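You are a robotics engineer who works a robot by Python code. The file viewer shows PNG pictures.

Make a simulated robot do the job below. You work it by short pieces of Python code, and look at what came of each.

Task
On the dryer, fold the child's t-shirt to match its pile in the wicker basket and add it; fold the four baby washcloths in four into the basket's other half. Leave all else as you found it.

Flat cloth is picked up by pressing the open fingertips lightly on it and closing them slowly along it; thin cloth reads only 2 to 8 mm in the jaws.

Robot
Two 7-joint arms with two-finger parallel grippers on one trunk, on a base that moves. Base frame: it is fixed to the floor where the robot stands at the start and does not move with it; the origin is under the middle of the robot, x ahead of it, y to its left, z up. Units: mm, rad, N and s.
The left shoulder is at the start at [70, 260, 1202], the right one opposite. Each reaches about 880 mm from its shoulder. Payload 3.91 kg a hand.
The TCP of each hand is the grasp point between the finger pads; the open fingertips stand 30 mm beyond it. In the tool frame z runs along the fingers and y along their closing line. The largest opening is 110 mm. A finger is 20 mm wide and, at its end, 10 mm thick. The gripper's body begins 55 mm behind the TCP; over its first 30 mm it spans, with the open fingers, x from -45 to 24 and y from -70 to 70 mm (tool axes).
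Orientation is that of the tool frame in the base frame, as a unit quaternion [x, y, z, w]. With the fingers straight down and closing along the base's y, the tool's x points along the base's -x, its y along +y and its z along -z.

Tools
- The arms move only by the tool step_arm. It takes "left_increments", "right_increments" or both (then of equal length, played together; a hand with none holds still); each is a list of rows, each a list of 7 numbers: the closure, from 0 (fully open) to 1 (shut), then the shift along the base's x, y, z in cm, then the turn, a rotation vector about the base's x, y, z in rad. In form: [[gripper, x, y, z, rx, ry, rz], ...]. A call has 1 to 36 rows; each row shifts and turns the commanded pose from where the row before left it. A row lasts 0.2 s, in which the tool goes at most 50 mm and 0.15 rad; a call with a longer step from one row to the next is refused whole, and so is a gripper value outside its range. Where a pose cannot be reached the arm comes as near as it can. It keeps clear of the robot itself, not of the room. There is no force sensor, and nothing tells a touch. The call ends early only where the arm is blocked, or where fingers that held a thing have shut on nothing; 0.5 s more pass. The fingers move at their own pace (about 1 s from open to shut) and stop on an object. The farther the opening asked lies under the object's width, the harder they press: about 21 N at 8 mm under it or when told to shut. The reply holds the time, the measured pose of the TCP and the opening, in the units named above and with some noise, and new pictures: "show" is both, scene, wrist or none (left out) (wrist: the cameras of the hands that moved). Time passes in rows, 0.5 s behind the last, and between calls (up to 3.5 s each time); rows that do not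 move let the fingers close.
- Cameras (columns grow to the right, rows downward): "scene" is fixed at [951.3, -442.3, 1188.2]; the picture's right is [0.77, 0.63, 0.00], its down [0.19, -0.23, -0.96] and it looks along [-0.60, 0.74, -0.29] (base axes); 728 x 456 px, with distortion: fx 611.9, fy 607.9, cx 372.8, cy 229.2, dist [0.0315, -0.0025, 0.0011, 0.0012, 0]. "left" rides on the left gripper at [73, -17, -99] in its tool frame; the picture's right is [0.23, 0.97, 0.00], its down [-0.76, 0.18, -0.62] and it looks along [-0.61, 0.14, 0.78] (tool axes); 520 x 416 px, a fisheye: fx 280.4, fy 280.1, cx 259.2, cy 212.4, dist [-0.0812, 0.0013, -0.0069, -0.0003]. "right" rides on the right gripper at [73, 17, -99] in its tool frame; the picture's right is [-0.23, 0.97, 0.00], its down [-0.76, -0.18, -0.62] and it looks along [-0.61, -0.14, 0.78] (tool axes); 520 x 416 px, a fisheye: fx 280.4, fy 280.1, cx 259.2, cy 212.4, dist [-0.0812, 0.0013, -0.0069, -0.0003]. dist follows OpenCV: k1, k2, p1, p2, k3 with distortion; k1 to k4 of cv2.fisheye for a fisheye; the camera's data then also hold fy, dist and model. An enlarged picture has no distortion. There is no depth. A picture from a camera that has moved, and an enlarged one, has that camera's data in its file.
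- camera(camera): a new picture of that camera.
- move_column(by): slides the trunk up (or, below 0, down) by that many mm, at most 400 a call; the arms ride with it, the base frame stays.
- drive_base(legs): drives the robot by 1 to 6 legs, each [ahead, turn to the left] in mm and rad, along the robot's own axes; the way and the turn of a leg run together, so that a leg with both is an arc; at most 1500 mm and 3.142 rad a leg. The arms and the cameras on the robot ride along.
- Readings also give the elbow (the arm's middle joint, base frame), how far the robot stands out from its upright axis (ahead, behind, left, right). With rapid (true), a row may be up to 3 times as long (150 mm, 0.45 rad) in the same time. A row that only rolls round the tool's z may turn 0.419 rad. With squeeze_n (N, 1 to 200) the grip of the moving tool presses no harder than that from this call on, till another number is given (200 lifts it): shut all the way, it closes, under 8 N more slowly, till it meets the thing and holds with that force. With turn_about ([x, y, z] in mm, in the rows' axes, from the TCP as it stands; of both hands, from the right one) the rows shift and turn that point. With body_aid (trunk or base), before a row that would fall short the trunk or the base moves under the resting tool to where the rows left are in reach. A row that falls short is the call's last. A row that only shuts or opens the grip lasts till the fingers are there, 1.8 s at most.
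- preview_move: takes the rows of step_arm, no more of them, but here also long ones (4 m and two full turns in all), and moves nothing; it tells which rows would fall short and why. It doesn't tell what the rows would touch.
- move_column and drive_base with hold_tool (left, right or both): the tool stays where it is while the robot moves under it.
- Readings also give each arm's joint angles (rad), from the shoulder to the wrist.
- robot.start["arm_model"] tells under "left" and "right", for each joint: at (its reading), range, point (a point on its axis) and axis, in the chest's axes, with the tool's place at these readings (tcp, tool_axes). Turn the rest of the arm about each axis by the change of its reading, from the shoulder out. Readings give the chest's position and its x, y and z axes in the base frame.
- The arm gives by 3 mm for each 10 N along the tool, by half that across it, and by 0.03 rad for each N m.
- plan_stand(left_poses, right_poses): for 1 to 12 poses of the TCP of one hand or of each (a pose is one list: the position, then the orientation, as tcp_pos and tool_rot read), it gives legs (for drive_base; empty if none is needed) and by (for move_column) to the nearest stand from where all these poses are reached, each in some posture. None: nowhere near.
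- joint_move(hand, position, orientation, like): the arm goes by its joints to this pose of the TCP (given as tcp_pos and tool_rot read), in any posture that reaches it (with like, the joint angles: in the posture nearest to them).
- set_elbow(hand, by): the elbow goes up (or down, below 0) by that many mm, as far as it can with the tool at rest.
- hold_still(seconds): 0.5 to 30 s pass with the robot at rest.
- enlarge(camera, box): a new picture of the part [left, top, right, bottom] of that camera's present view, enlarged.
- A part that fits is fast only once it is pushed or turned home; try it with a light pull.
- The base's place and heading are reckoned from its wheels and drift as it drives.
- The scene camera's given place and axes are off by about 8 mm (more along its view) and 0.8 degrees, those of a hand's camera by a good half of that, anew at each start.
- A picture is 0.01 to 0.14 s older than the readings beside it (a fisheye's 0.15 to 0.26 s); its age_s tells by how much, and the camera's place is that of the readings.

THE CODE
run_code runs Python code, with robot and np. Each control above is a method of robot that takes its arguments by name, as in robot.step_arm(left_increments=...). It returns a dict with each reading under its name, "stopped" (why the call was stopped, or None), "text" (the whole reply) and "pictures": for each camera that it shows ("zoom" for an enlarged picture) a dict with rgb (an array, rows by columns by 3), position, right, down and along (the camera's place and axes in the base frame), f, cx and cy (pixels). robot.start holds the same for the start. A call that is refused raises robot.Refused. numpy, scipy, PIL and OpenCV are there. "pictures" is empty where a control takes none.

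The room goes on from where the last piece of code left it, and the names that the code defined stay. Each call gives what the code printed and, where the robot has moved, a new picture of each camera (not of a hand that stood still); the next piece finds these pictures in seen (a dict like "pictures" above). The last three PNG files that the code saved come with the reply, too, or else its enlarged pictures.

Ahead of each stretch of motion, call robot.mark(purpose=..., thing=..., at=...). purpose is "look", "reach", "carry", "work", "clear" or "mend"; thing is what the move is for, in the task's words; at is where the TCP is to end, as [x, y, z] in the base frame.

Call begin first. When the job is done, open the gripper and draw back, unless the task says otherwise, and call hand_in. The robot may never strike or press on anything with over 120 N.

Request:
begin()

```text
The code runs in /workdir/runs/start0.
clock: 0.0
left_tcp_pos: [543.7, 324.0, 1085.2]
left_tool_rot: [0.001, 1.0, 0.0, 0.0]
left_width: 110.0
left_joint angles: [2.119, 0.648, -2.002, 1.646, -1.459, 0.421, 2.498]
left_elbow: [349.0, 466.0, 1357.0]
right_tcp_pos: [383.8, -46.4, 1129.5]
right_tool_rot: [-0.001, 1.0, 0.0, 0.0]
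right_width: 110.0
right_joint angles: [2.122, 0.164, -1.524, 2.066, -1.412, 0.539, -2.752]
right_elbow: [392.0, -291.0, 1402.0]
trunk travel left (down, up): [-712.0, 228.0]
robot x, y, heading: [1.6, 2.0, -0.003]
stands out: [600.0, 280.0, 550.0, 360.0]
chest position: [0.2, 0.1, 1202.0]
chest axes: [[1.0, 0.0, -0.0002], [0.0, 1.0, -0.0001], [0.0002, 0.0001, 1.0]]
at 0 s; pictures: scene, right, left
```

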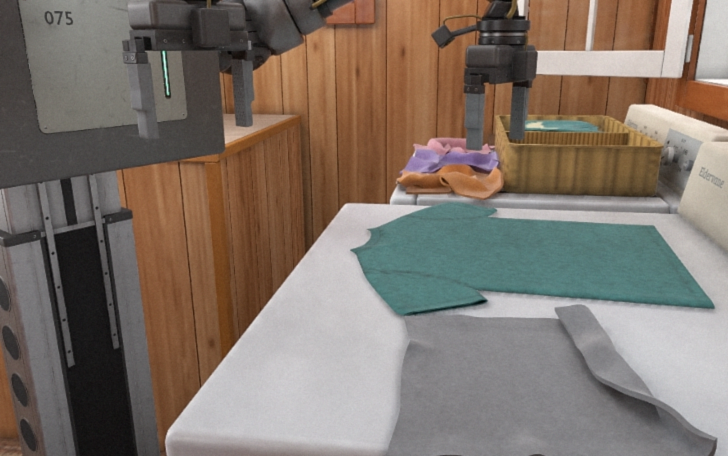

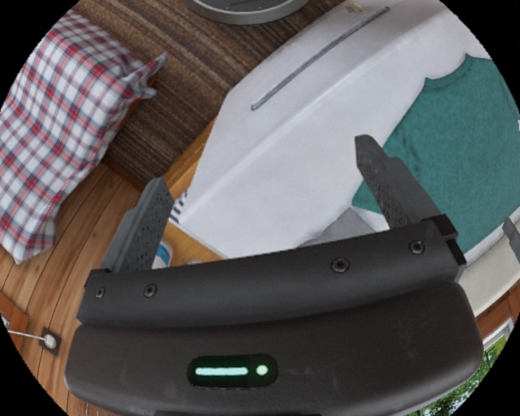

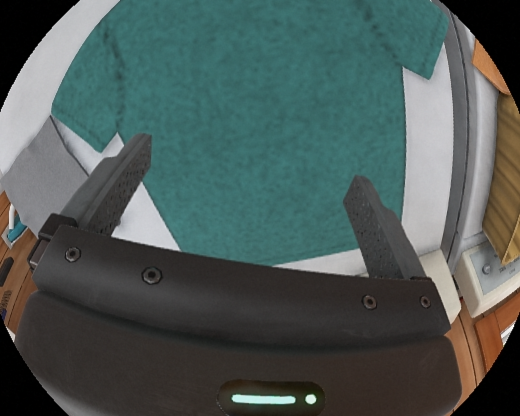

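```python
import json
print({k:(v if k not in('pictures',) else None) for k,v in robot.start.items()})
for k,p in robot.start['pictures'].items():
    print(k,{a:(b if a!='rgb' else b.shape) for a,b in p.items()})
r=robot.enlarge(camera='scene',box=[380,90,700,230])
print(r['text'])
print({a:(b if a!='rgb' else b.shape) for a,b in r['pictures']['zoom'].items()})
```

```text
{'stopped': None, 'text': 'clock: 0.0\nleft_tcp_pos: [543.7, 324.0, 1085.2]\nleft_tool_rot: [0.001, 1.0, 0.0, 0.0]\nleft_width: 110.0\nleft_joint angles: [2.119, 0.648, -2.002, 1.646, -1.459, 0.421, 2.498]\nleft_elbow: [349.0, 466.0, 1357.0]\nright_tcp_pos: [383.8, -46.4, 1129.5]\nright_tool_rot: [-0.001, 1.0, 0.0, 0.0]\nright_width: 110.0\nright_joint angles: [2.122, 0.164, -1.524, 2.066, -1.412, 0.539, -2.752]\nright_elbow: [392.0, -291.0, 1402.0]\ntrunk travel left (down, up): [-712.0, 228.0]\nrobot x, y, heading: [1.6, 2.0, -0.003]\nstands out: [600.0, 280.0, 550.0, 360.0]\nchest position: [0.2, 0.1, 1202.0]\nchest axes: [[1.0, 0.0, -0.0002], [0.0, 1.0, -0.0001], [0.0002, 0.0001, 1.0]]', 'clock': 0.0, 'left_tcp_pos': [543.7, 324.0, 1085.2], 'left_tool_rot': [0.001, 1.0, 0.0, 0.0], 'left_width': 110.0, 'left_joint angles': [2.119, 0.648, -2.002, 1.646, -1.459, 0.421, 2.498], 'left_elbow': [349.0, 466.0, 1357.0], 'right_tcp_pos': [383.8, -46.4, 1129.5], 'right_tool_rot': [-0.001, 1.0, 0.0, 0.0], 'right_width': 110.0, 'right_joint angles': [2.122, 0.164, -1.524, 2.066, -1.412, 0.539, -2.752], 'right_elbow': [392.0, -291.0, 1402.0], 'trunk travel left (down, up)': [-712.0, 228.0], 'robot x, y, heading': [1.6, 2.0, -0.003], 'stands out': [600.0, 280.0, 550.0, 360.0], 'chest position': [0.2, 0.1, 1202.0], 'chest axes': [[1.0, 0.0, -0.0002], [0.0, 1.0, -0.0001], [0.0002, 0.0001, 1.0]], 'pictures': None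, 'arm_model': {'left': {'at': [2.11883, 0.64804, -2.00119, 1.64619, -1.45979, 0.42132, 2.49722], 'range': [[-1.15192, 2.96706], [-0.40143, 2.56563], [-2.56563, 2.56563], [0.03491, 2.51327], [-1.46608, 1.46608], [-2.00713, 2.00713], [-3.00197, 3.00197]], 'point': [[69.8, 187.6, 0.1], [69.8, 260.0, 0.1], [147.0, 328.5, 47.3], [348.5, 465.9, 155.2], [517.9, 304.6, 144.3], [543.3, 323.7, 73.6], [543.3, 323.7, 18.6]], 'axis': [[0.0, -1.0, -0.0001], [-0.5211, -0.0001, 0.8535], [-0.6805, -0.6035, -0.4156], [0.2587, 0.3327, -0.9068], [-0.7302, -0.5473, -0.4091], [-0.5999, 0.8001, 0.0004], [0.0001, -0.0004, 1.0]], 'slides': [False, False, False, False, False, False, False], 'tcp': [543.3, 323.8, -116.4], 'tool_axes': [[-1.0, 0.0011, 0.0001], [0.0011, 1.0, 0.0004], [-0.0001, 0.0004, -1.0]]}, 'right': {'at': [2.12232, 0.16354, -1.5235, 2.06612, -1.41162, 0.53983, -2.75308], 'range': [[-1.15192, 2.96706], [-0.40143, 2.56563], [-2.56563, 2.56563], [0.03491, 2.51327], [-1.46608, 1.46608], [-2.00713, 2.00713], [-3.00197, 3.00197]], 'point': [[69.8, -187.9, 0.1], [69.8, -260.3, 0.1], [165.2, -278.8, 58.8], [391.3, -291.3, 199.6], [346.4, -62.1, 184.2], [383.3, -46.9, 117.7], [383.3, -46.8, 62.7]], 'axis': [[0.0, -1.0, -0.0001], [0.5242, 0.0001, -0.8516], [0.8403, -0.1628, 0.5171], [-0.5301, -0.0468, 0.8466], [0.7933, 0.3252, 0.5147], [-0.3796, 0.9251, 0.0007], [0.0005, 0.0009, -1.0]], 'slides': [False, False, False, False, False, False, False], 'tcp': [383.4, -46.7, -72.3], 'tool_axes': [[-1.0, -0.0009, -0.0005], [-0.0009, 1.0, 0.0009], [0.0005, 0.0009, -1.0]]}}}
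scene {'position': array([ 951.3, -442.3, 1188.2]), 'right': array([0.7748, 0.6323, 0.    ]), 'down': array([ 0.1857, -0.2276, -0.9559]), 'along': array([-0.6044,  0.7406, -0.2938]), 'f': 611.9, 'cx': 372.8, 'cy': 229.2, 'fy': 607.9, 'dist': array([ 0.0315, -0.0025,  0.0011,  0.0012,  0.    ]), 'model': 'radial', 'age_s': 0.089, 'rgb': (456, 728, 3)}
right {'position': array([ 308.9,  -29.1, 1227.6]), 'right': array([0.2263, 0.9741, 0.0013]), 'down': array([ 0.7615, -0.1777,  0.6234]), 'along': array([ 0.6074, -0.14  , -0.782 ]), 'f': 280.4, 'cx': 259.2, 'cy': 212.4, 'fy': 280.1, 'dist': array([-0.0812,  0.0013, -0.0069, -0.0003]), 'model': 'fisheye', 'age_s': 0.228, 'rgb': (416, 520, 3)}
left {'position': array([ 470.8,  307.8, 1184.6]), 'right': array([-2.262e-01,  9.741e-01,  8.000e-04]), 'down': array([0.7619, 0.1764, 0.6233]), 'along': array([ 0.607 ,  0.1416, -0.782 ]), 'f': 280.4, 'cx': 259.2, 'cy': 212.4, 'fy': 280.1, 'dist': array([-0.0812,  0.0013, -0.0069, -0.0003]), 'model': 'fisheye', 'age_s': 0.207, 'rgb': (416, 520, 3)}
2.30 times; it has an f, cx and cy of its own
{'position': array([ 951.3, -442.3, 1188.2]), 'right': array([0.7748, 0.6323, 0.    ]), 'down': array([ 0.1857, -0.2276, -0.9559]), 'along': array([-0.6044,  0.7406, -0.2938]), 'f': 1407.0, 'cx': -16.6, 'cy': 386.6, 'age_s': 0.089, 'rgb': (453, 728, 3)}
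at 0 s; pictures: 002_zoom.png
```

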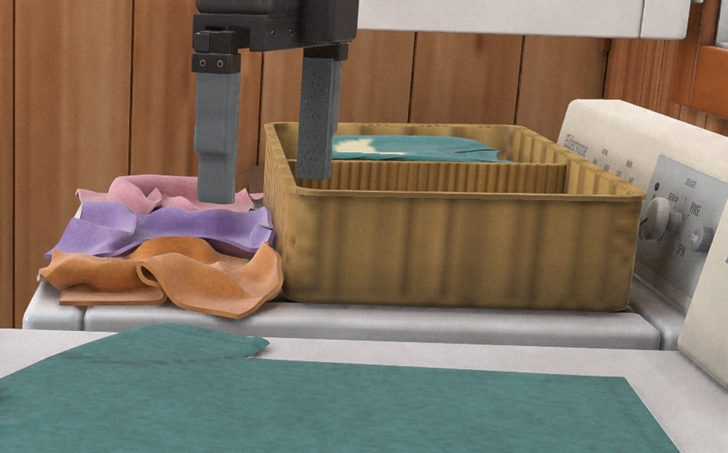

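```python
import cv2
from PIL import Image, ImageDraw
from scipy.spatial.transform import Rotation as Rot
def Rcam(p): return np.array([p['right'],p['down'],p['along']],float)
def Kmat(p): return np.array([[p['f'],0,p['cx']],[0,p.get('fy',p['f']),p['cy']],[0,0,1.]])
def ray(p,uv):
    uv=np.array(uv,float).reshape(-1,1,2)
    m=p.get('model')
    if m=='fisheye':
        x=(uv[:,0,0]-p['cx'])/p['f']; y=(uv[:,0,1]-p['cy'])/p['fy']
        rd=np.hypot(x,y); k=p['dist']; th=rd.copy()
        for _ in range(20):
            f=th*(1+k[0]*th**2+k[1]*th**4+k[2]*th**6+k[3]*th**8)-rd
            df=1+3*k[0]*th**2+5*k[1]*th**4+7*k[2]*th**6+9*k[3]*th**8
            th=th-f/df
        s=np.sin(th)/np.maximum(rd,1e-9)
        d=np.stack([x*s,y*s,np.cos(th)],1)
    else:
        if m=='radial': n=cv2.undistortPoints(uv,Kmat(p),np.array(p['dist']))[:,0]
        else: n=np.stack([(uv[:,0,0]-p['cx'])/p['f'],(uv[:,0,1]-p['cy'])/p.get('fy',p['f'])],1)
        d=np.c_[n,np.ones(len(n))]
    d=d@Rcam(p); return d/np.linalg.norm(d,axis=1,keepdims=True)
def proj(p,X):
    X=np.array(X,float).reshape(-1,3); c=(X-p['position'])@Rcam(p).T
    m=p.get('model'); fy=p.get('fy',p['f'])
    if m=='fisheye':
        r=np.hypot(c[:,0],c[:,1]); th=np.arctan2(r,c[:,2]); k=p['dist']
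        rd=th*(1+k[0]*th**2+k[1]*th**4+k[2]*th**6+k[3]*th**8); s=rd/np.maximum(r,1e-9)
        s=np.where(th<1.25,s,1e3)
        return np.stack([p['cx']+p['f']*c[:,0]*s,p['cy']+fy*c[:,1]*s],1)
    z=np.where(c[:,2]>1,c[:,2],1e-3)
    x=c[:,0]/z; y=c[:,1]/z
    if m=='radial':
        k1,k2,p1,p2,k3=p['dist']; r2=np.minimum(x*x+y*y,4); g=1+k1*r2+k2*r2**2
        x,y=x*g+2*p1*x*y+p2*(r2+2*x*x), y*g+p1*(r2+2*y*y)+2*p2*x*y
    return np.stack([p['cx']+p['f']*x,p['cy']+fy*y],1)
def onz(p,uv,z):
    d=ray(p,uv); t=(z-p['position'][2])/d[:,2]; return p['position']+d*t[:,None]
def tri(*obs):
    A=np.zeros((3,3)); b=np.zeros(3); L=[]
    for p,uv in obs:
        d=ray(p,uv)[0]; M=np.eye(3)-np.outer(d,d); A+=M; b+=M@p['position']; L.append((M,p['position']))
    X=np.linalg.solve(A,b); return X.round(1),[round(float(np.linalg.norm(M@(X-o))),1) for M,o in L]
def up(p,name,s=2,box=None):
    im=Image.fromarray(p['rgb'])
    if box: im=im.crop(box)
    im=im.resize((int(im.width*s),int(im.height*s)),Image.LANCZOS); im.save(name)
S0=robot.start['pictures']
up(S0['scene'],'a.png',2); up(S0['left'],'b.png',2); up(S0['right'],'c.png',2)
```

```text
at 0 s; pictures: a.png, b.png, c.png
```

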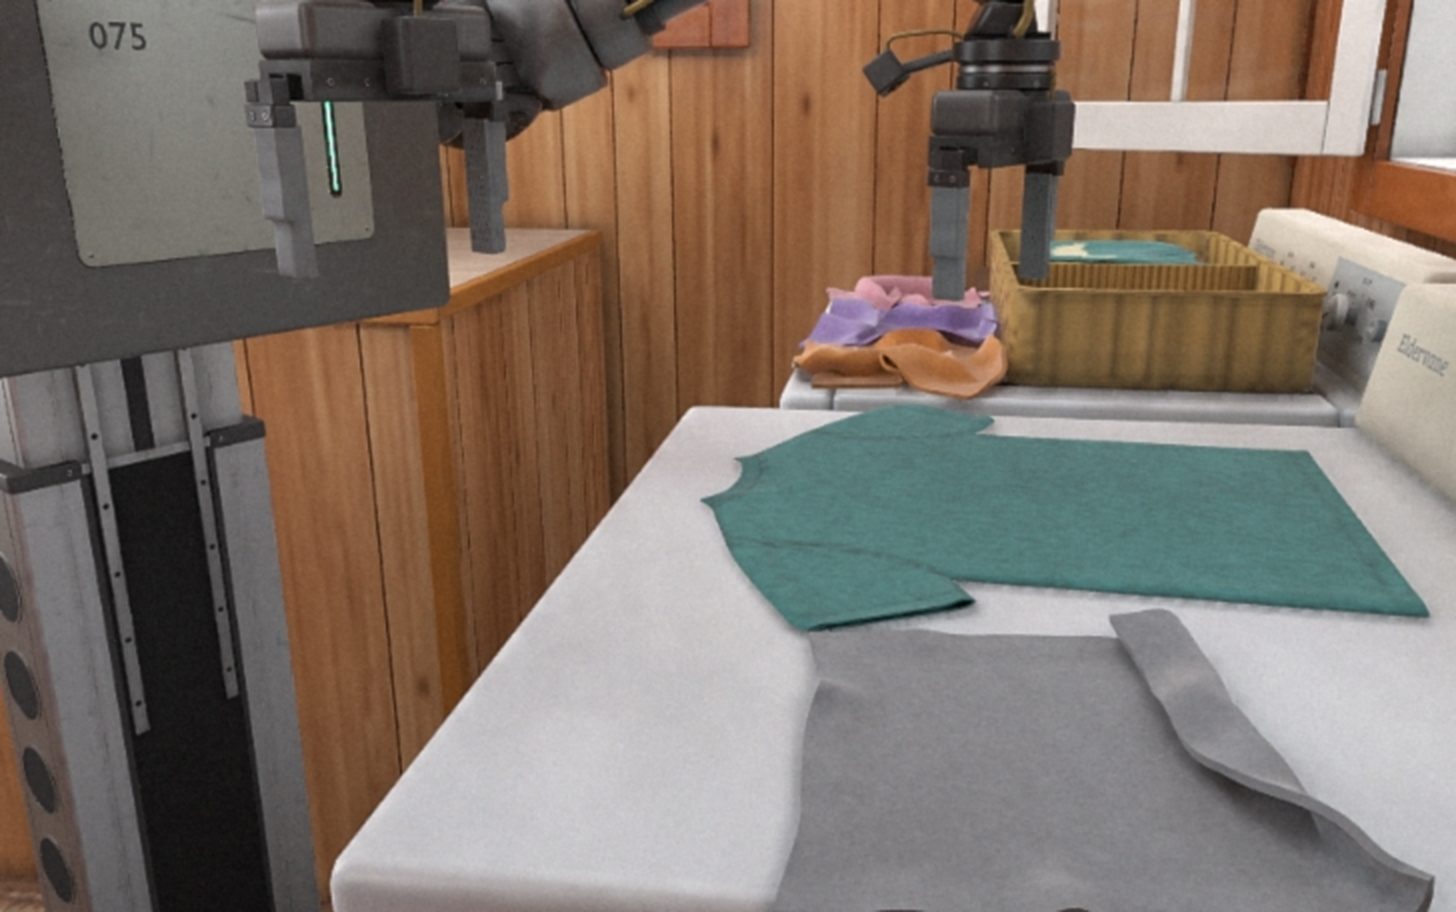

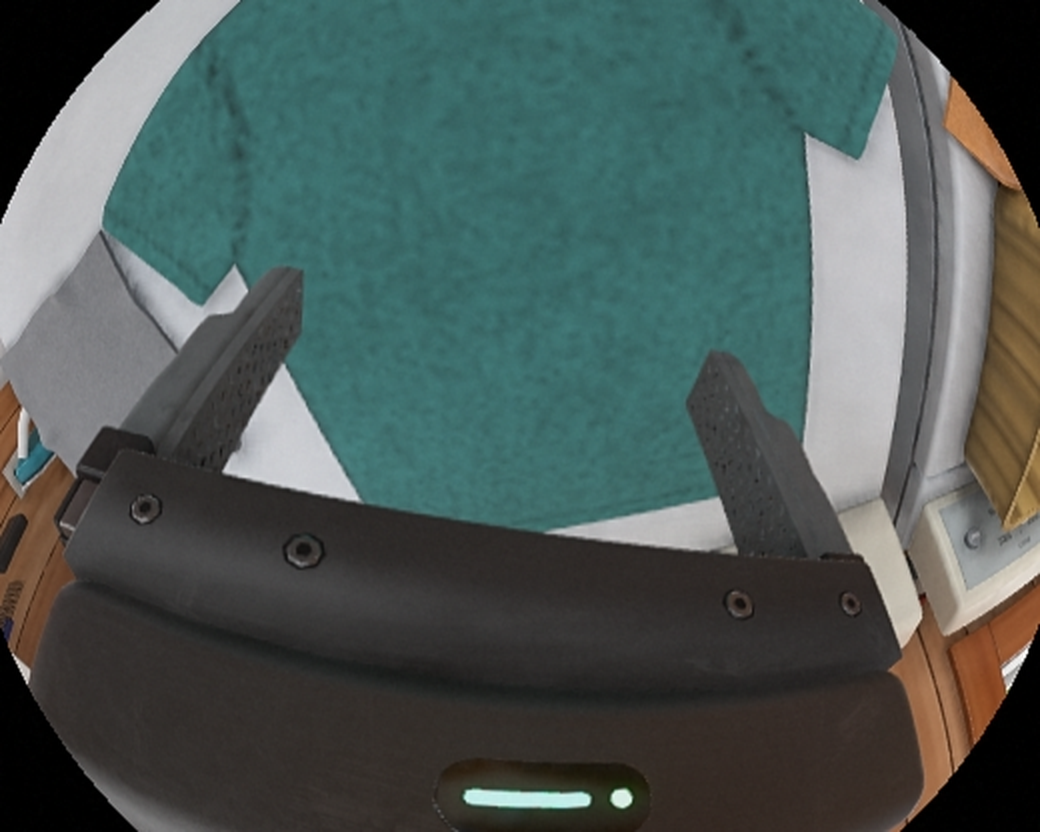

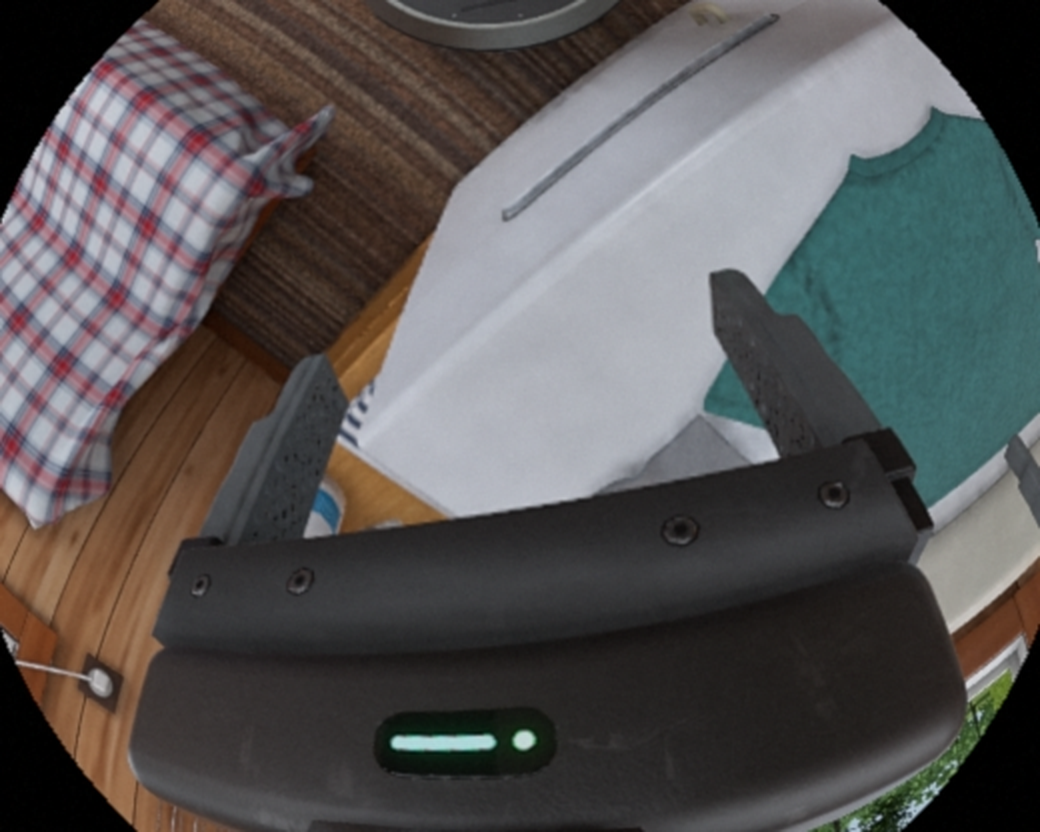

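```python
sc,L,R=S0['scene'],S0['left'],S0['right']
h=lambda u,v:(u/2-.25,v/2-.25)
print(tri((sc,h(806,630)),(L,h(104,227)),(R,h(704,410))))
print(tri((L,h(104,227)),(R,h(704,410))))
print(tri((sc,h(974,601)),(L,h(200,305))))
print(tri((sc,h(993,421)),(L,h(859,158))))
print(tri((sc,h(702,500)),(R,h(851,155))))
print(tri((sc,h(736,459)),(R,h(932,106))))
def ortho(p,z,x0,x1,y0,y1,s=1.0,grid=100,T=None):
    # picture: up=+x, left=+y (in the frame T: (origin, angle))
    xs=np.arange(x1,x0,-1/s); ys=np.arange(y1,y0,-1/s)
    X,Y=np.meshgrid(xs,ys,indexing='ij'); P=np.stack([X,Y,np.full_like(X,z)],-1).reshape(-1,3)
    if T is not None: P=T(P)
    uv=proj(p,P).reshape(len(xs),len(ys),2).astype(np.float32)
    im=cv2.remap(p['rgb'],uv[...,0],uv[...,1],cv2.INTER_CUBIC)
    im=np.ascontiguousarray(im)
    if grid:
        ov=im.copy()
        for gx in range(int(np.ceil(x0/grid)*grid),int(x1),grid):
            r=int(round((x1-gx)*s)); cv2.line(ov,(0,r),(im.shape[1],r),(255,255,0),1); cv2.putText(im,str(gx),(2,r-2),0,.4,(255,0,0),1);cv2.putText(ov,str(gx),(2,r-2),0,.4,(255,0,0),1)
        for gy in range(int(np.ceil(y0/grid)*grid),int(y1),grid):
            c=int(round((y1-gy)*s)); cv2.line(ov,(c,0),(c,im.shape[0]),(255,255,0),1); cv2.putText(im,str(gy),(c+2,12),0,.4,(255,0,0),1);cv2.putText(ov,str(gy),(c+2,12),0,.4,(255,0,0),1)
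        im=cv2.addWeighted(im,.65,ov,.35,0)
    return im
def save(im,n): Image.fromarray(im).save(n)
```

```text
(array([585.9,  53.6, 900.3]), [2.4, 3.5, 4.1])
(array([584.2,  52.9, 901.4]), [3.5, 3.5])
(array([641.5, 140. , 903.4]), [2.2, 2.2])
(array([452.9, 511.5, 899. ]), [3.1, 3.1])
(array([391.3, 188.4, 895.4]), [3.7, 3.7])
(array([342.5, 286.2, 893.7]), [3.8, 3.8])
at 0 s; pictures: none, as the robot has not moved
```

```python
save(ortho(sc,898,-100,1100,-400,1200,.7),'a.png')
save(ortho(L,898,100,1100,-300,900,.8),'b.png')
save(ortho(R,898,100,1100,-400,800,.8),'c.png')
```

```text
at 0 s; pictures: a.png, b.png, c.png
```

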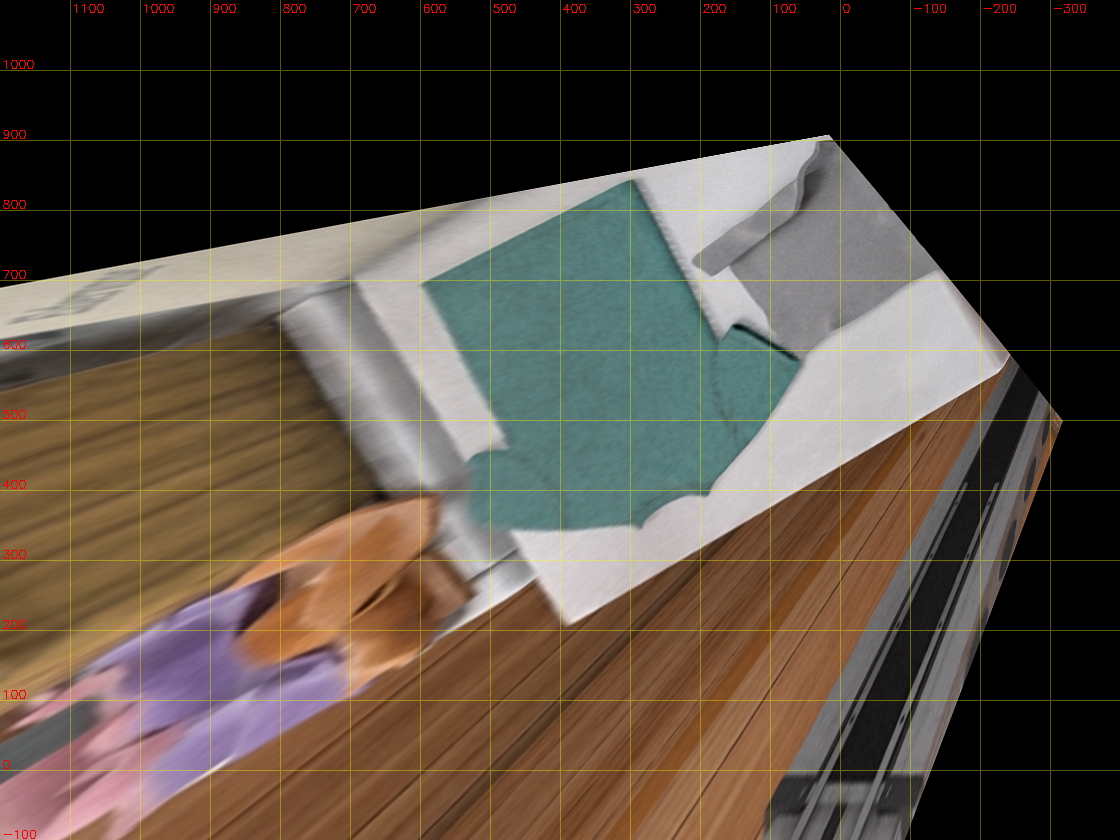

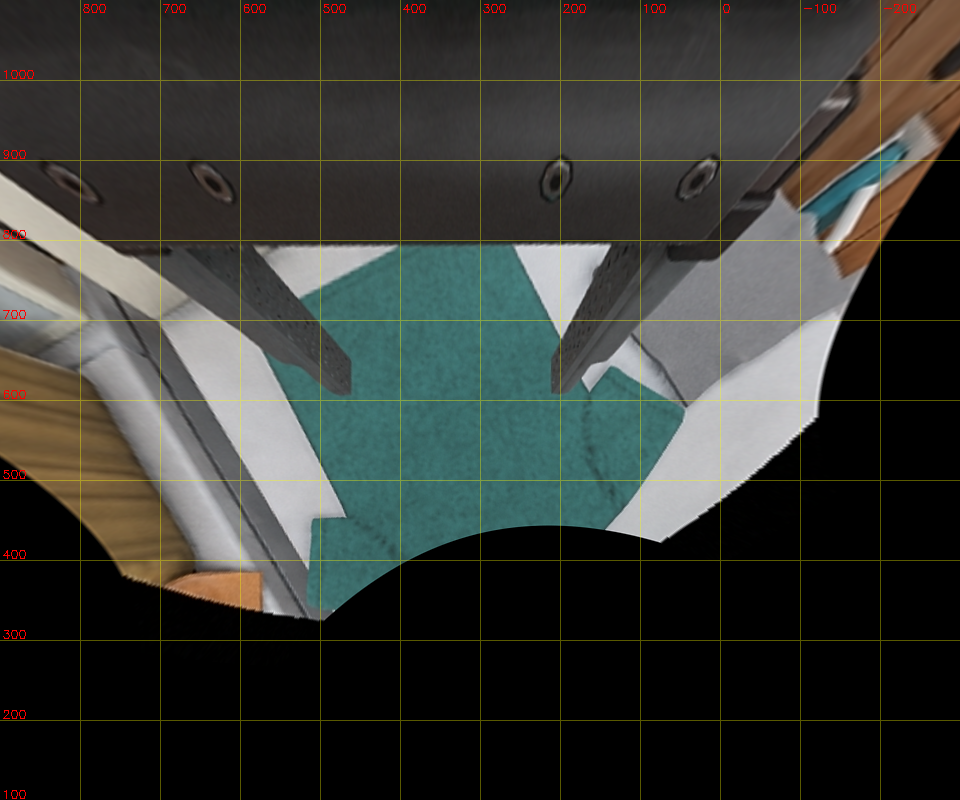

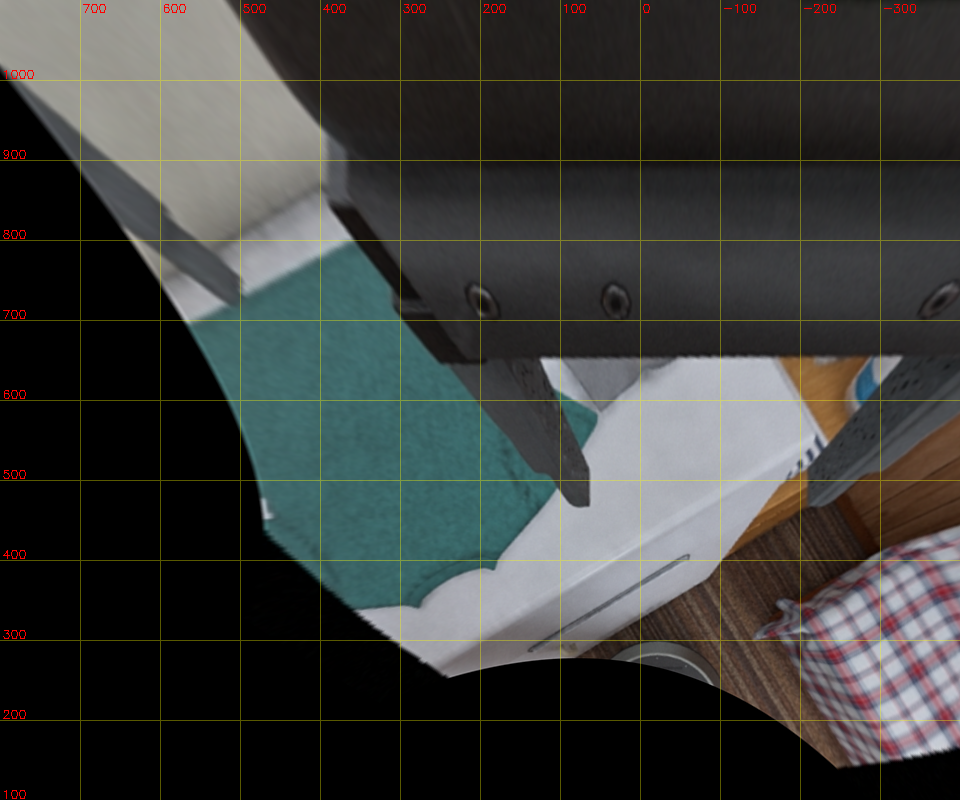

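```python
Z1=robot.enlarge(camera='scene',box=[490,100,660,180])['pictures']['zoom']
Z2=robot.enlarge(camera='scene',box=[385,125,515,210])['pictures']['zoom']
Z3=robot.enlarge(camera='scene',box=[370,280,728,456])['pictures']['zoom']
```

```text
at 0 s; pictures: 003_zoom.png, 004_zoom.png, 005_zoom.png
```

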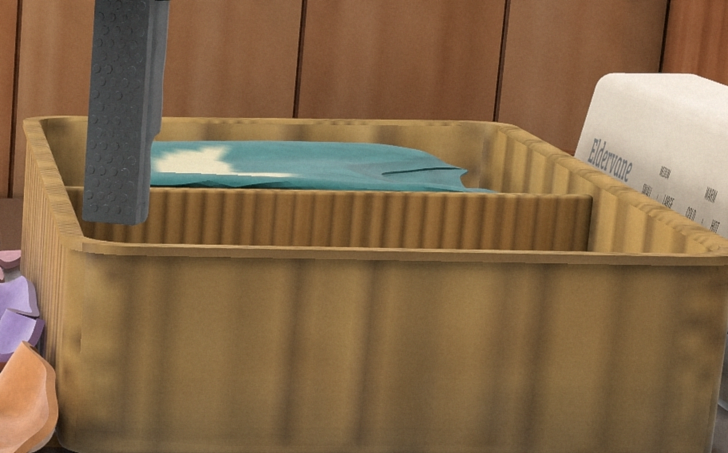

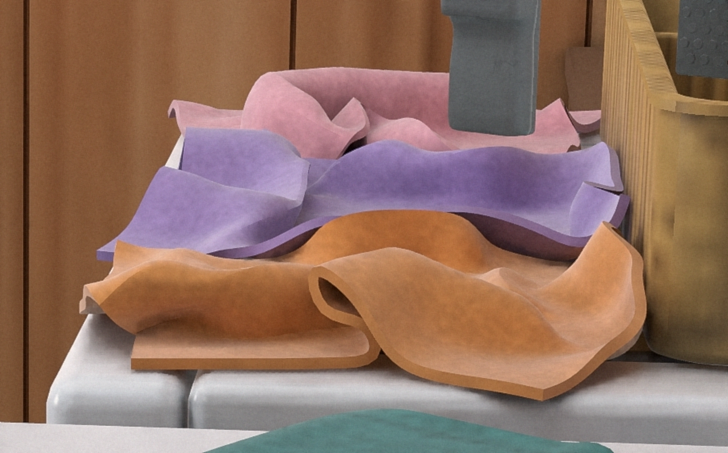

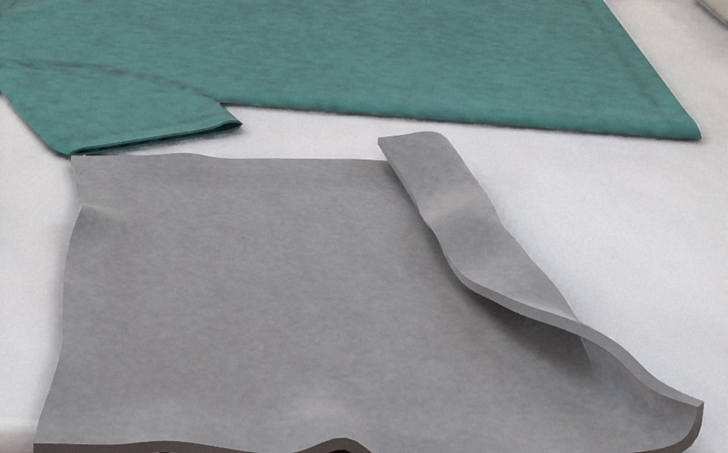

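```python
a=onz(sc,[h(690,407),h(335,868),h(1356,430)],897); print(a)
TH=np.radians(30.5)
def setTH(t):
    global TH,RD
    TH=t; RD=Rot.from_euler('z',TH).as_matrix()
setTH(TH)
def toD(P): return np.array(P,float)@RD
def toB(P): return np.array(P,float)@RD.T
np.set_printoptions(precision=1,suppress=True)
print('dryer',toD(a))
b=onz(sc,[h(1003,386),h(1312,392)],897); print('basket bottom',toD(b))
for z in (1000,1020,1040,1060):
    print(z,toD(onz(sc,[h(1003,287),h(1325,290),h(992,232),h(1215,231),h(1257,266)],z)).tolist())
print('basket tri',toD(tri((sc,h(1312,392)),(L,h(968,455)))[0]), toD(tri((sc,h(1325,290)),(L,h(1010,527)))[0]))
print('orange',toD(tri((sc,h(968,398)),(L,h(946,130)))[0]))
for z in (800,900,1000):
    print('cab',z,toD(onz(sc,[h(436,312),h(600,233),h(360,320)],z)).round().tolist())
print('floor right cam',toD(onz(R,[h(458,185),h(330,352),h(290,380),h(205,320),h(490,45),h(370,0),h(615,0)],0)))
save(ortho(sc,897,250,1100,-600,1000,.7,T=toB),'a.png')
save(ortho(R,0,-400,1100,-1400,600,.5,T=toB),'b.png')
```

```text
[[ 205.59162041  387.9809565   897.        ]
 [ 570.76661904 -226.89800481  897.        ]
 [ 708.21251648  694.74655152  897.        ]]
dryer [[ 374.1  230.   897. ]
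 [ 376.6 -485.2  897. ]
 [ 962.8  239.2  897. ]]
basket bottom [[668.5 359.8 897. ]
 [964.4 379.1 897. ]]
1000 [[661.298299288128, 341.5032758471773, 1000.0000000000002], [958.5706723451787, 364.138553262312, 1000.0000000000002], [668.1563930636572, 809.6062222232425, 1000.0000000000002], [958.6080734426062, 857.7467729259994, 1000.0000000000002], [934.5549814189407, 523.1117376494885, 1000.0000000000002]]
1020 [[654.2722953670202, 213.40305287215276, 1020.0000000000002], [919.9535554530773, 233.63288104019554, 1020.0000000000002], [660.4015800271903, 631.7607339585192, 1020.0000000000002], [919.9869819386633, 674.785391919219, 1020.0000000000002], [898.4900102150687, 375.7119969483947, 1020.0000000000002]]
1040 [[647.2462914459124, 85.30282989712803, 1040.0000000000002], [881.3364385609758, 103.12720881807898, 1040.0000000000002], [652.6467669907236, 453.91524569379567, 1040.0000000000002], [881.3658904347205, 491.82401091243855, 1040.0000000000002], [862.4250390111965, 228.3122562473009, 1040.0000000000002]]
1060 [[640.2202875248047, -42.797393077896395, 1060.0000000000002], [842.7193216688744, -27.37846340403751, 1060.0000000000002], [644.8919539542566, 276.06975742907235, 1060.0000000000002], [842.7447989307778, 308.8626299056582, 1060.0000000000002], [826.3600678073243, 80.9125155462069, 1060.0000000000002]]
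basket tri [963.9 384.4 892.8] [964.4 386.3 995. ]
orange [629.9 304.4 896.2]
cab 800 [[-276.0, 1185.0, 800.0], [-310.0, 2410.0, 800.0], [-374.0, 1091.0, 800.0]]
cab 900 [[-52.0, 657.0, 900.0], [-77.0, 1567.0, 900.0], [-124.0, 587.0, 900.0]]
cab 1000 [[173.0, 129.0, 1000.0], [156.0, 723.0, 1000.0], [125.0, 84.0, 1000.0]]
floor right cam [[  372.2  -481.5     0. ]
 [  432.4 -1047.3     0. ]
 [  396.7 -1210.      0. ]
 [   79.5 -1231.9     0. ]
 [  178.7  -194.2     0. ]
 [ -107.7  -279.9     0. ]
 [  267.4    85.8     0. ]]
at 0 s; pictures: a.png, b.png
```

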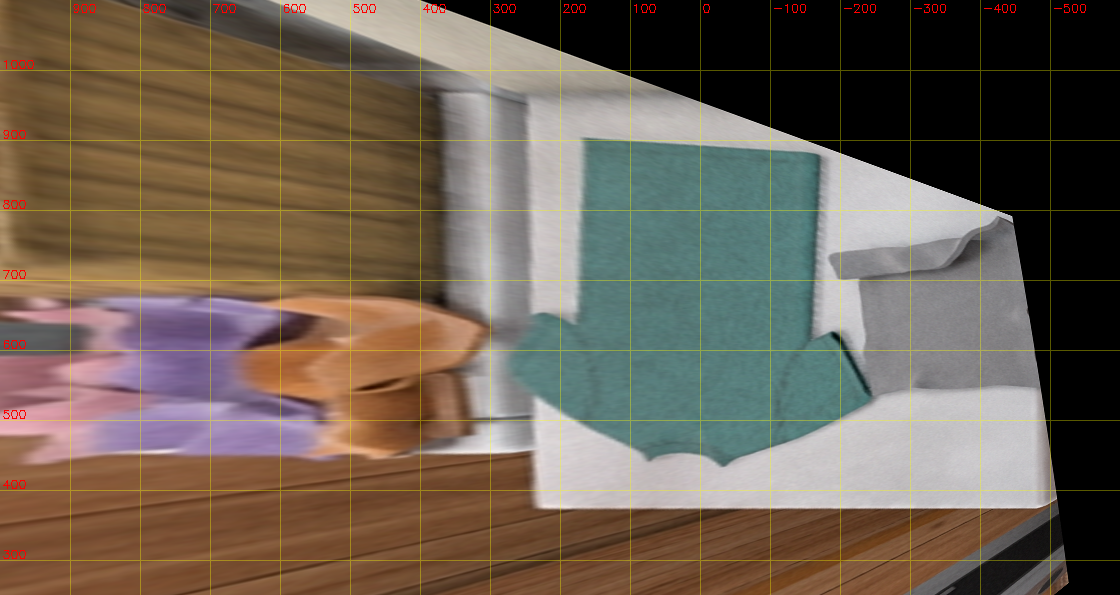

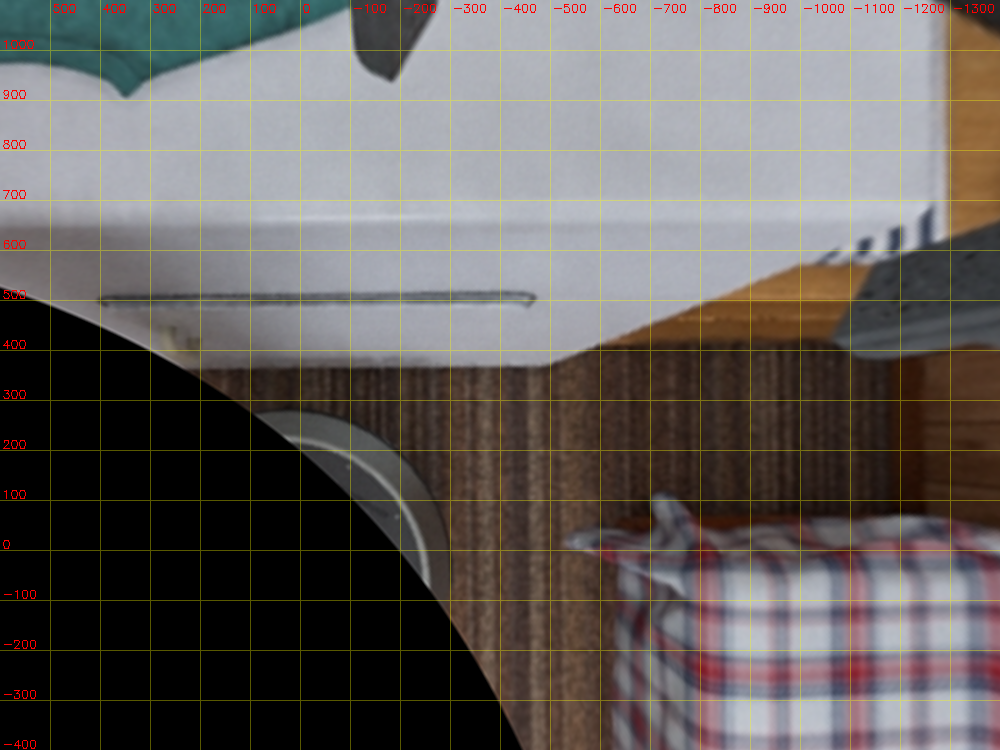

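```python
def onD(p,uv,ax,val):
    d=toD(ray(p,uv)); o=toD(p['position']); t=(val-o[ax])/d[:,ax]; return o+d*t[:,None]
for u in (1050,1100,1150):
    P=onD(sc,[h(1365,155)],0,u); print('sash',P, onD(sc,[h(1075,148)],1,P[0,1]))
print('panel',onD(sc,[h(1262,210),h(1405,284)],0,1000))
print(toD(onz(sc,[h(5,885),h(30,885)],0)))
Z=robot.enlarge(camera='scene',box=[0,300,250,456])
Z=robot.enlarge(camera='scene',box=[420,0,728,140])
Z=robot.enlarge(camera='scene',box=[100,60,420,260])
```

```text
sash [[1050.   603.9 1111.7]] [[ 745.   603.9 1118.5]]
sash [[1100.   765.2 1103.3]] [[ 761.5  765.2 1110.9]]
sash [[1150.   926.6 1094.9]] [[ 778.   926.6 1103.2]]
panel [[1000.   801.  1033.3]
 [1000.   287.4 1018.4]]
[[-777.4  572.4    0. ]
 [-739.6  577.5    0. ]]
at 0 s; pictures: 006_zoom.png, 007_zoom.png, 008_zoom.png
```

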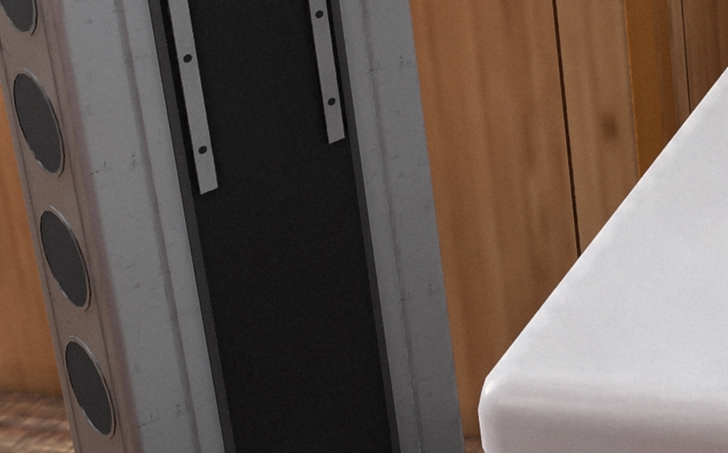

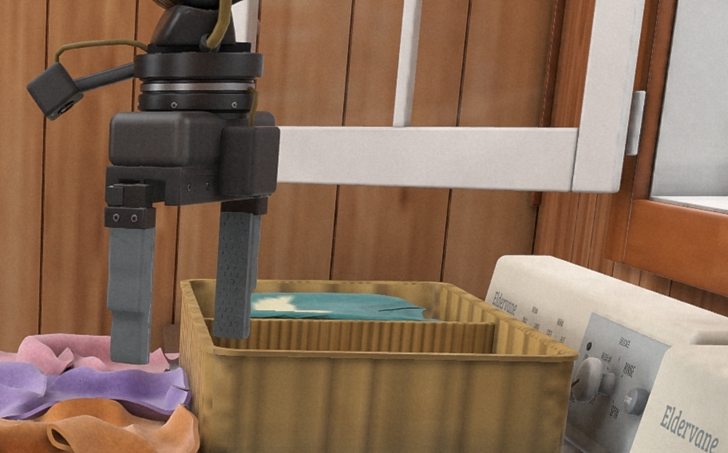

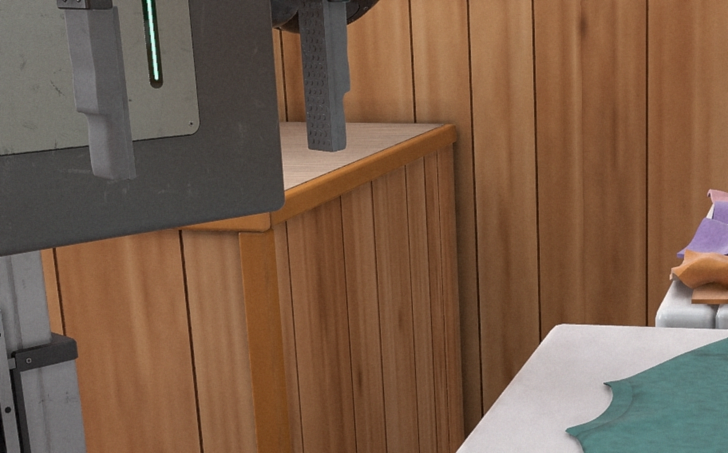

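```python
from scipy.spatial.transform import Slerp
from scipy.interpolate import CubicSpline, PchipInterpolator
R0=Rot.from_matrix(np.diag([-1.,1,-1]))
def ori(yaw=0,tilt=0,roll=0,spin=0):
    # degrees, dryer frame; spin is about the tool's own axis (positive = ccw seen from above)
    return Rot.from_euler('z',TH+np.radians(yaw))*Rot.from_euler('y',-np.radians(tilt))*Rot.from_euler('x',np.radians(roll))*Rot.from_euler('z',np.radians(spin))*R0
ST={}
CMD={}
def upd(r,sync=False):
    for k,v in r.items():
        if k not in('pictures','text'): ST[k]=v
    for hd in('left','right'):
        if hd+'_tcp_pos' in r and (sync or hd not in CMD):
            g=CMD[hd][2] if hd in CMD else 0.
            CMD[hd]=[np.array(r[hd+'_tcp_pos'],float),Rot.from_quat(r[hd+'_tool_rot']),g]
upd(robot.start)
def status():
    for hd in('left','right'):
        P=np.array(ST[hd+'_tcp_pos']); Q=Rot.from_quat(ST[hd+'_tool_rot'])
        print(hd,'D',toD(P),'err',toD(P-CMD[hd][0]),'rot err %.3f'%(Q*CMD[hd][1].inv()).magnitude(),'w',ST[hd+'_width'],'elb',toD(ST[hd+'_elbow']).round(),'q',[round(x,2) for x in ST[hd+'_joint angles']])
    b=ST['robot x, y, heading']; print('base D',toD([b[0],b[1],0])[:2],'head %.1f'%np.degrees(b[2]-TH),'chest z',ST['chest position'][2],'t',ST['clock'],'stopped',ST.get('stopped'))
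def build(hd,wps,ns):
    # wps: list of (posD, Rot or None, grip or None); ns rows per segment; smooth (pchip) through the points
    P0,Q0,g0=CMD[hd]; Ps=[P0];Qs=[Q0];gs=[g0]
    for w in wps:
        Ps.append(toB(w[0]) if w[0] is not None else Ps[-1]); Qs.append(w[1] if len(w)>1 and w[1] is not None else Qs[-1]); gs.append(w[2] if len(w)>2 and w[2] is not None else gs[-1])
    T=np.r_[0,np.cumsum(ns)]; t=np.arange(T[-1]+1)
    PD=toD(np.array(Ps))
    P=toB(PchipInterpolator(T,PD)(t)) if len(T)>2 else toB(np.stack([np.interp(t,T,PD[:,i]) for i in range(3)],1))
    Q=Slerp(T,Rot.concatenate(Qs))(t); g=np.interp(t,T,gs)
    rows=[[float(np.clip(g[i],0,1))]+((P[i]-P[i-1])/10).tolist()+(Q[i]*Q[i-1].inv()).as_rotvec().tolist() for i in range(1,len(t))]
    return rows,[P[-1],Q[-1],float(g[-1])]
def auto_ns(plans,v,w):
    n=len(next(iter(plans.values()))); ns=np.ones(n,int)
    for hd,wps in plans.items():
        P,Q,_=CMD[hd]
        for i,wp in enumerate(wps):
            P1=toB(wp[0]) if wp[0] is not None else P; Q1=wp[1] if len(wp)>1 and wp[1] is not None else Q
            vi=v[i] if np.ndim(v) else v
            ns[i]=max(ns[i],int(np.ceil(np.linalg.norm(P1-P)/vi-1e-6)),int(np.ceil((Q1*Q.inv()).magnitude()/w-1e-6))); P,Q=P1,Q1
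    for _ in range(60):
        bad=set(); T=np.cumsum(ns)
        for hd,wps in plans.items():
            rows=np.array(build(hd,wps,ns)[0])
            for j in np.where((np.linalg.norm(rows[:,1:4],axis=1)>4.9)|(np.linalg.norm(rows[:,4:],axis=1)>.148))[0]: bad.add(int(np.searchsorted(T,j+1)))
        if not bad: break
        for b in bad: ns[b]+=1
    return ns
def go(left=None,right=None,v=42,w=.135,ns=None,show=None,preview=False,quiet=False,**kw):
    plans={k:x for k,x in(('left',left),('right',right)) if x is not None}
    if ns is None: ns=auto_ns(plans,v,w)
    B={hd:build(hd,x,ns) for hd,x in plans.items()}; N=int(sum(ns))
    if preview:
        r=robot.preview_move(**{hd+'_increments':B[hd][0][:36] for hd in B}); print(N,'rows;',r['text']); return r
    for i in range(0,N,36):
        a={hd+'_increments':B[hd][0][i:i+36] for hd in B}
        if show and i+36>=N: a['show']=show
        r=robot.step_arm(**a,**kw)
        if r['stopped']: break
    if r['stopped']:
        upd(r,sync=True); print('STOPPED',r['stopped']); print(r['text'])
        for hd in B: CMD[hd][2]=B[hd][1][2]
    else:
        for hd in B: CMD[hd]=B[hd][1]
        upd(r)
    if not quiet: status()
    return r
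def mark(p,t,at): robot.mark(purpose=p,thing=t,at=[float(x) for x in toB(at)])
status()
r=go(left=[([570,470,1240],ori(28,12))],preview=True)
```

```text
left D [ 632.9    3.2 1085.2] err [0. 0. 0.] rot err 0.000 w 110.0 elb [ 537.  224. 1357.] q [2.12, 0.65, -2.0, 1.65, -1.46, 0.42, 2.5]
right D [ 307.1 -234.8 1129.5] err [0. 0. 0.] rot err 0.000 w 110.0 elb [ 190. -450. 1402.] q [2.12, 0.16, -1.52, 2.07, -1.41, 0.54, -2.75]
base D [2.4 0.9] head -30.7 chest z 1202.0 t 0.0 stopped None
12 rows; left hand would fall short: row 6, 7, 8, 9, 10, 11, 12 (row 6: joint 3, 5 at its end (1 is at the shoulder); short by 32.0 mm and 0.07 rad; another posture of the arm reaches the last pose; with body_aid the robot looks for a place from which the rows are in reach)
at 0 s; pictures: scene
```

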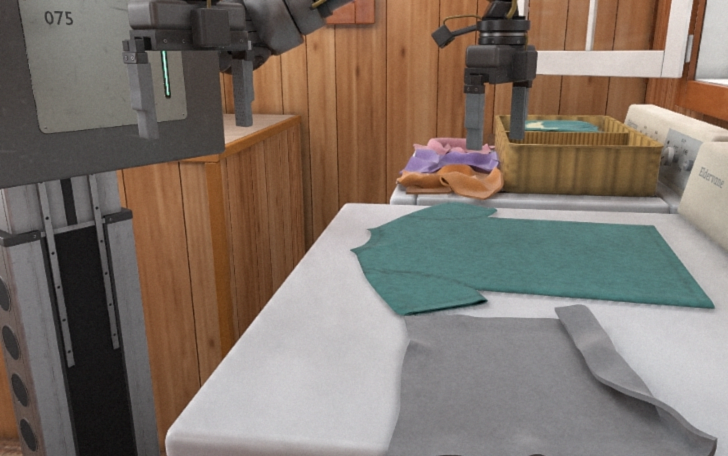

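```python
from scipy.optimize import least_squares
AM=robot.start['arm_model']
def rodr(a,t):
    K=np.array([[0,-a[2],a[1]],[a[2],0,-a[0]],[-a[1],a[0],0]]); return np.eye(3)+np.sin(t)*K+(1-np.cos(t))*K@K
MOD={hd:dict(at=np.array(AM[hd]['at']),pt=np.array(AM[hd]['point']),ax=np.array(AM[hd]['axis'])/np.linalg.norm(AM[hd]['axis'],axis=1,keepdims=True),rng=np.array(AM[hd]['range']),tcp=np.array(AM[hd]['tcp']),R=np.array(AM[hd]['tool_axes']).T) for hd in AM}
def fk(hd,q):
    m=MOD[hd]; Rm=np.eye(3); t=np.zeros(3); pts=[];axs=[]
    for i in range(7):
        pts.append(Rm@m['pt'][i]+t); axs.append(Rm@m['ax'][i])
        Ri=rodr(m['ax'][i],q[i]-m['at'][i]); t=t+Rm@(m['pt'][i]-Ri@m['pt'][i]); Rm=Rm@Ri
    return Rm@m['tcp']+t,Rm@m['R'],np.array(pts),np.array(axs)
def ik(hd,P,Rm,q0,it=60):
    m=MOD[hd]; q=np.array(q0,float); lo,hi=m['rng'].T
    for _ in range(it):
        p,r,pts,axs=fk(hd,q); e=np.r_[(P-p)/300,cv2.Rodrigues(Rm@r.T)[0].ravel()]
        if np.linalg.norm(e)<1e-3: break
        J=np.vstack([np.cross(axs,p-pts).T/300,axs.T]); 
        dq=J.T@np.linalg.solve(J@J.T+1e-3*np.eye(6),e)
        bl=((q<=lo+1e-6)&(dq<0))|((q>=hi-1e-6)&(dq>0))
        if bl.any():
            J[:,bl]=0; dq=J.T@np.linalg.solve(J@J.T+1e-3*np.eye(6),e)
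        dq*=min(1,.4/max(np.abs(dq).max(),1e-9)); q=np.clip(q+dq,lo,hi)
    return q,np.linalg.norm(e),pts
def tochest(PD,Q,stand):
    # stand: (u,v,heading deg,chest z)
    Rs=Rot.from_euler('z',np.radians(stand[2])).as_matrix()
    return (np.array(PD,float)-[stand[0],stand[1],stand[3]])@Rs, Rs.T@RD.T@Q.as_matrix()
def sols(hd,PD,Q,stand,n=40,seed=0):
    P,Rm=tochest(PD,Q,stand); rg=np.random.default_rng(seed); lo,hi=MOD[hd]['rng'].T; out=[]
    for _ in range(n):
        q,e,pts=ik(hd,P,Rm,lo+(hi-lo)*rg.random(7))
        if e<2e-3: out.append((q,np.minimum(q-lo,hi-q).min(),pts[3]))
    return sorted(out,key=lambda s:-s[1])
np.set_printoptions(precision=2,suppress=True)
for hd in ('left','right'):
    p,r,pts,axs=fk(hd,np.array([0,0,0,.035,0,0,0])); print(hd,p,pts,r)
for cz in (1202,1350):
  print(cz)
  for s in sols('left',[570,470,1240],ori(28,12),(0,0,-30.5,cz))[:8]: print(s)
print('work pose')
for s in sols('left',[650,100,925],ori(0,0),(80,0,0,1202))[:14]: print(s)
```

```text
left [  87.41  259.95 -878.66] [[  69.8   187.6     0.1 ]
 [  69.79  260.      0.11]
 [  69.85  260.01 -113.38]
 [ 100.89  260.   -378.26]
 [  78.09  259.95 -611.31]
 [  80.73  259.92 -688.78]
 [  82.67  259.93 -743.74]] [[-1.    0.    0.04]
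 [ 0.    1.   -0.  ]
 [-0.04 -0.   -1.  ]]
right [  87.55 -260.26 -878.61] [[  69.8  -187.9     0.1 ]
 [  69.81 -260.3     0.09]
 [  69.82 -260.3  -113.44]
 [ 100.92 -260.2  -378.27]
 [  78.09 -260.21 -611.22]
 [  80.83 -260.21 -688.73]
 [  82.77 -260.26 -743.69]] [[-1.    0.    0.04]
 [ 0.    1.    0.  ]
 [-0.04  0.   -1.  ]]
1202
(array([ 0.32,  2.41, -0.45,  1.66, -1.31,  0.63,  2.49]), np.float64(0.1517957889110817), array([ 11.28, 521.74, 268.8 ]))
(array([ 2.59,  0.28,  1.42,  1.7 ,  1.06,  0.71, -2.88]), np.float64(0.11854579020215938), array([252.65, 393.1 , 305.03]))
(array([ 2.43,  0.33,  1.23,  1.65,  1.37,  0.6 , -2.78]), np.float64(0.09500487879566877), array([289.01, 410.54, 271.05]))
(array([ 2.69,  0.26,  1.54,  1.73,  0.84,  0.77, -2.96]), np.float64(0.03835290691726767), array([225.11, 386.45, 322.62]))
(array([ 2.72,  0.25,  1.58,  1.73,  0.76,  0.78, -2.99]), np.float64(0.009827452828274463), array([215.2 , 385.19, 327.69]))
(array([ 0.35,  2.34, -0.36,  1.63, -1.46,  0.56,  2.45]), np.float64(0.007789853867699925), array([  9.4 , 539.43, 249.9 ]))
(array([ 0.35,  2.34, -0.35,  1.63, -1.46,  0.56,  2.45]), np.float64(0.004989713485469283), array([  9.32, 539.83, 249.44]))
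(array([ 0.23,  2.56, -0.64,  1.71, -0.98,  0.74,  2.61]), np.float64(0.00244281256655432), array([ 25.27, 482.4 , 304.55]))
1350
(array([ 0.5 ,  2.17, -0.68,  1.9 , -1.21,  0.27,  2.68]), np.float64(0.25923773515258497), array([ -4.47, 583.34, 184.67]))
(array([ 0.29,  2.33, -0.78,  1.93, -0.85,  0.35,  2.76]), np.float64(0.23068891949895853), array([ 21.57, 548.28, 242.38]))
(array([ 0.62,  2.09, -0.64,  1.88, -1.37,  0.22,  2.65]), np.float64(0.09183569484313803), array([ -8.98, 598.39, 153.13]))
(array([ 0.07,  2.48, -0.92,  1.95, -0.47,  0.41,  2.85]), np.float64(0.0820160293001777), array([ 68.49, 510.89, 285.03]))
(array([ 2.05,  0.45,  1.33,  1.88,  1.41,  0.21, -2.96]), np.float64(0.03721083832326055), array([356.77, 450.76, 159.43]))
(array([2.94, 0.51, 2.02, 1.96, 0.  , 0.43, 2.98]), np.float64(0.022195669893659176), array([145.8 , 470.56, 306.72]))
(array([2.93, 0.51, 2.02, 1.96, 0.02, 0.43, 2.98]), np.float64(0.017814121036412445), array([148.68, 469.38, 306.8 ]))
(array([ 2.13,  0.43,  1.39,  1.89,  1.3 ,  0.25, -2.98]), np.float64(0.017113556570077293), array([347.33, 445.51, 180.91]))
work pose
(array([ 1.66,  0.18, -1.78,  1.39, -1.39,  0.12,  2.78]), np.float64(0.07279474443008094), array([446.63, 297.5 ,  26.88]))
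(array([ 1.86,  0.11, -2.17,  1.47, -1.03,  0.33,  2.94]), np.float64(0.05973585420314231), array([438.36, 275.86,  89.73]))
(array([ 1.61,  0.18, -1.69,  1.36, -1.47,  0.07,  2.75]), np.float64(0.0), array([447.22, 299.03,  12.55]))
at 0 s; pictures: none, as the robot has not moved
```

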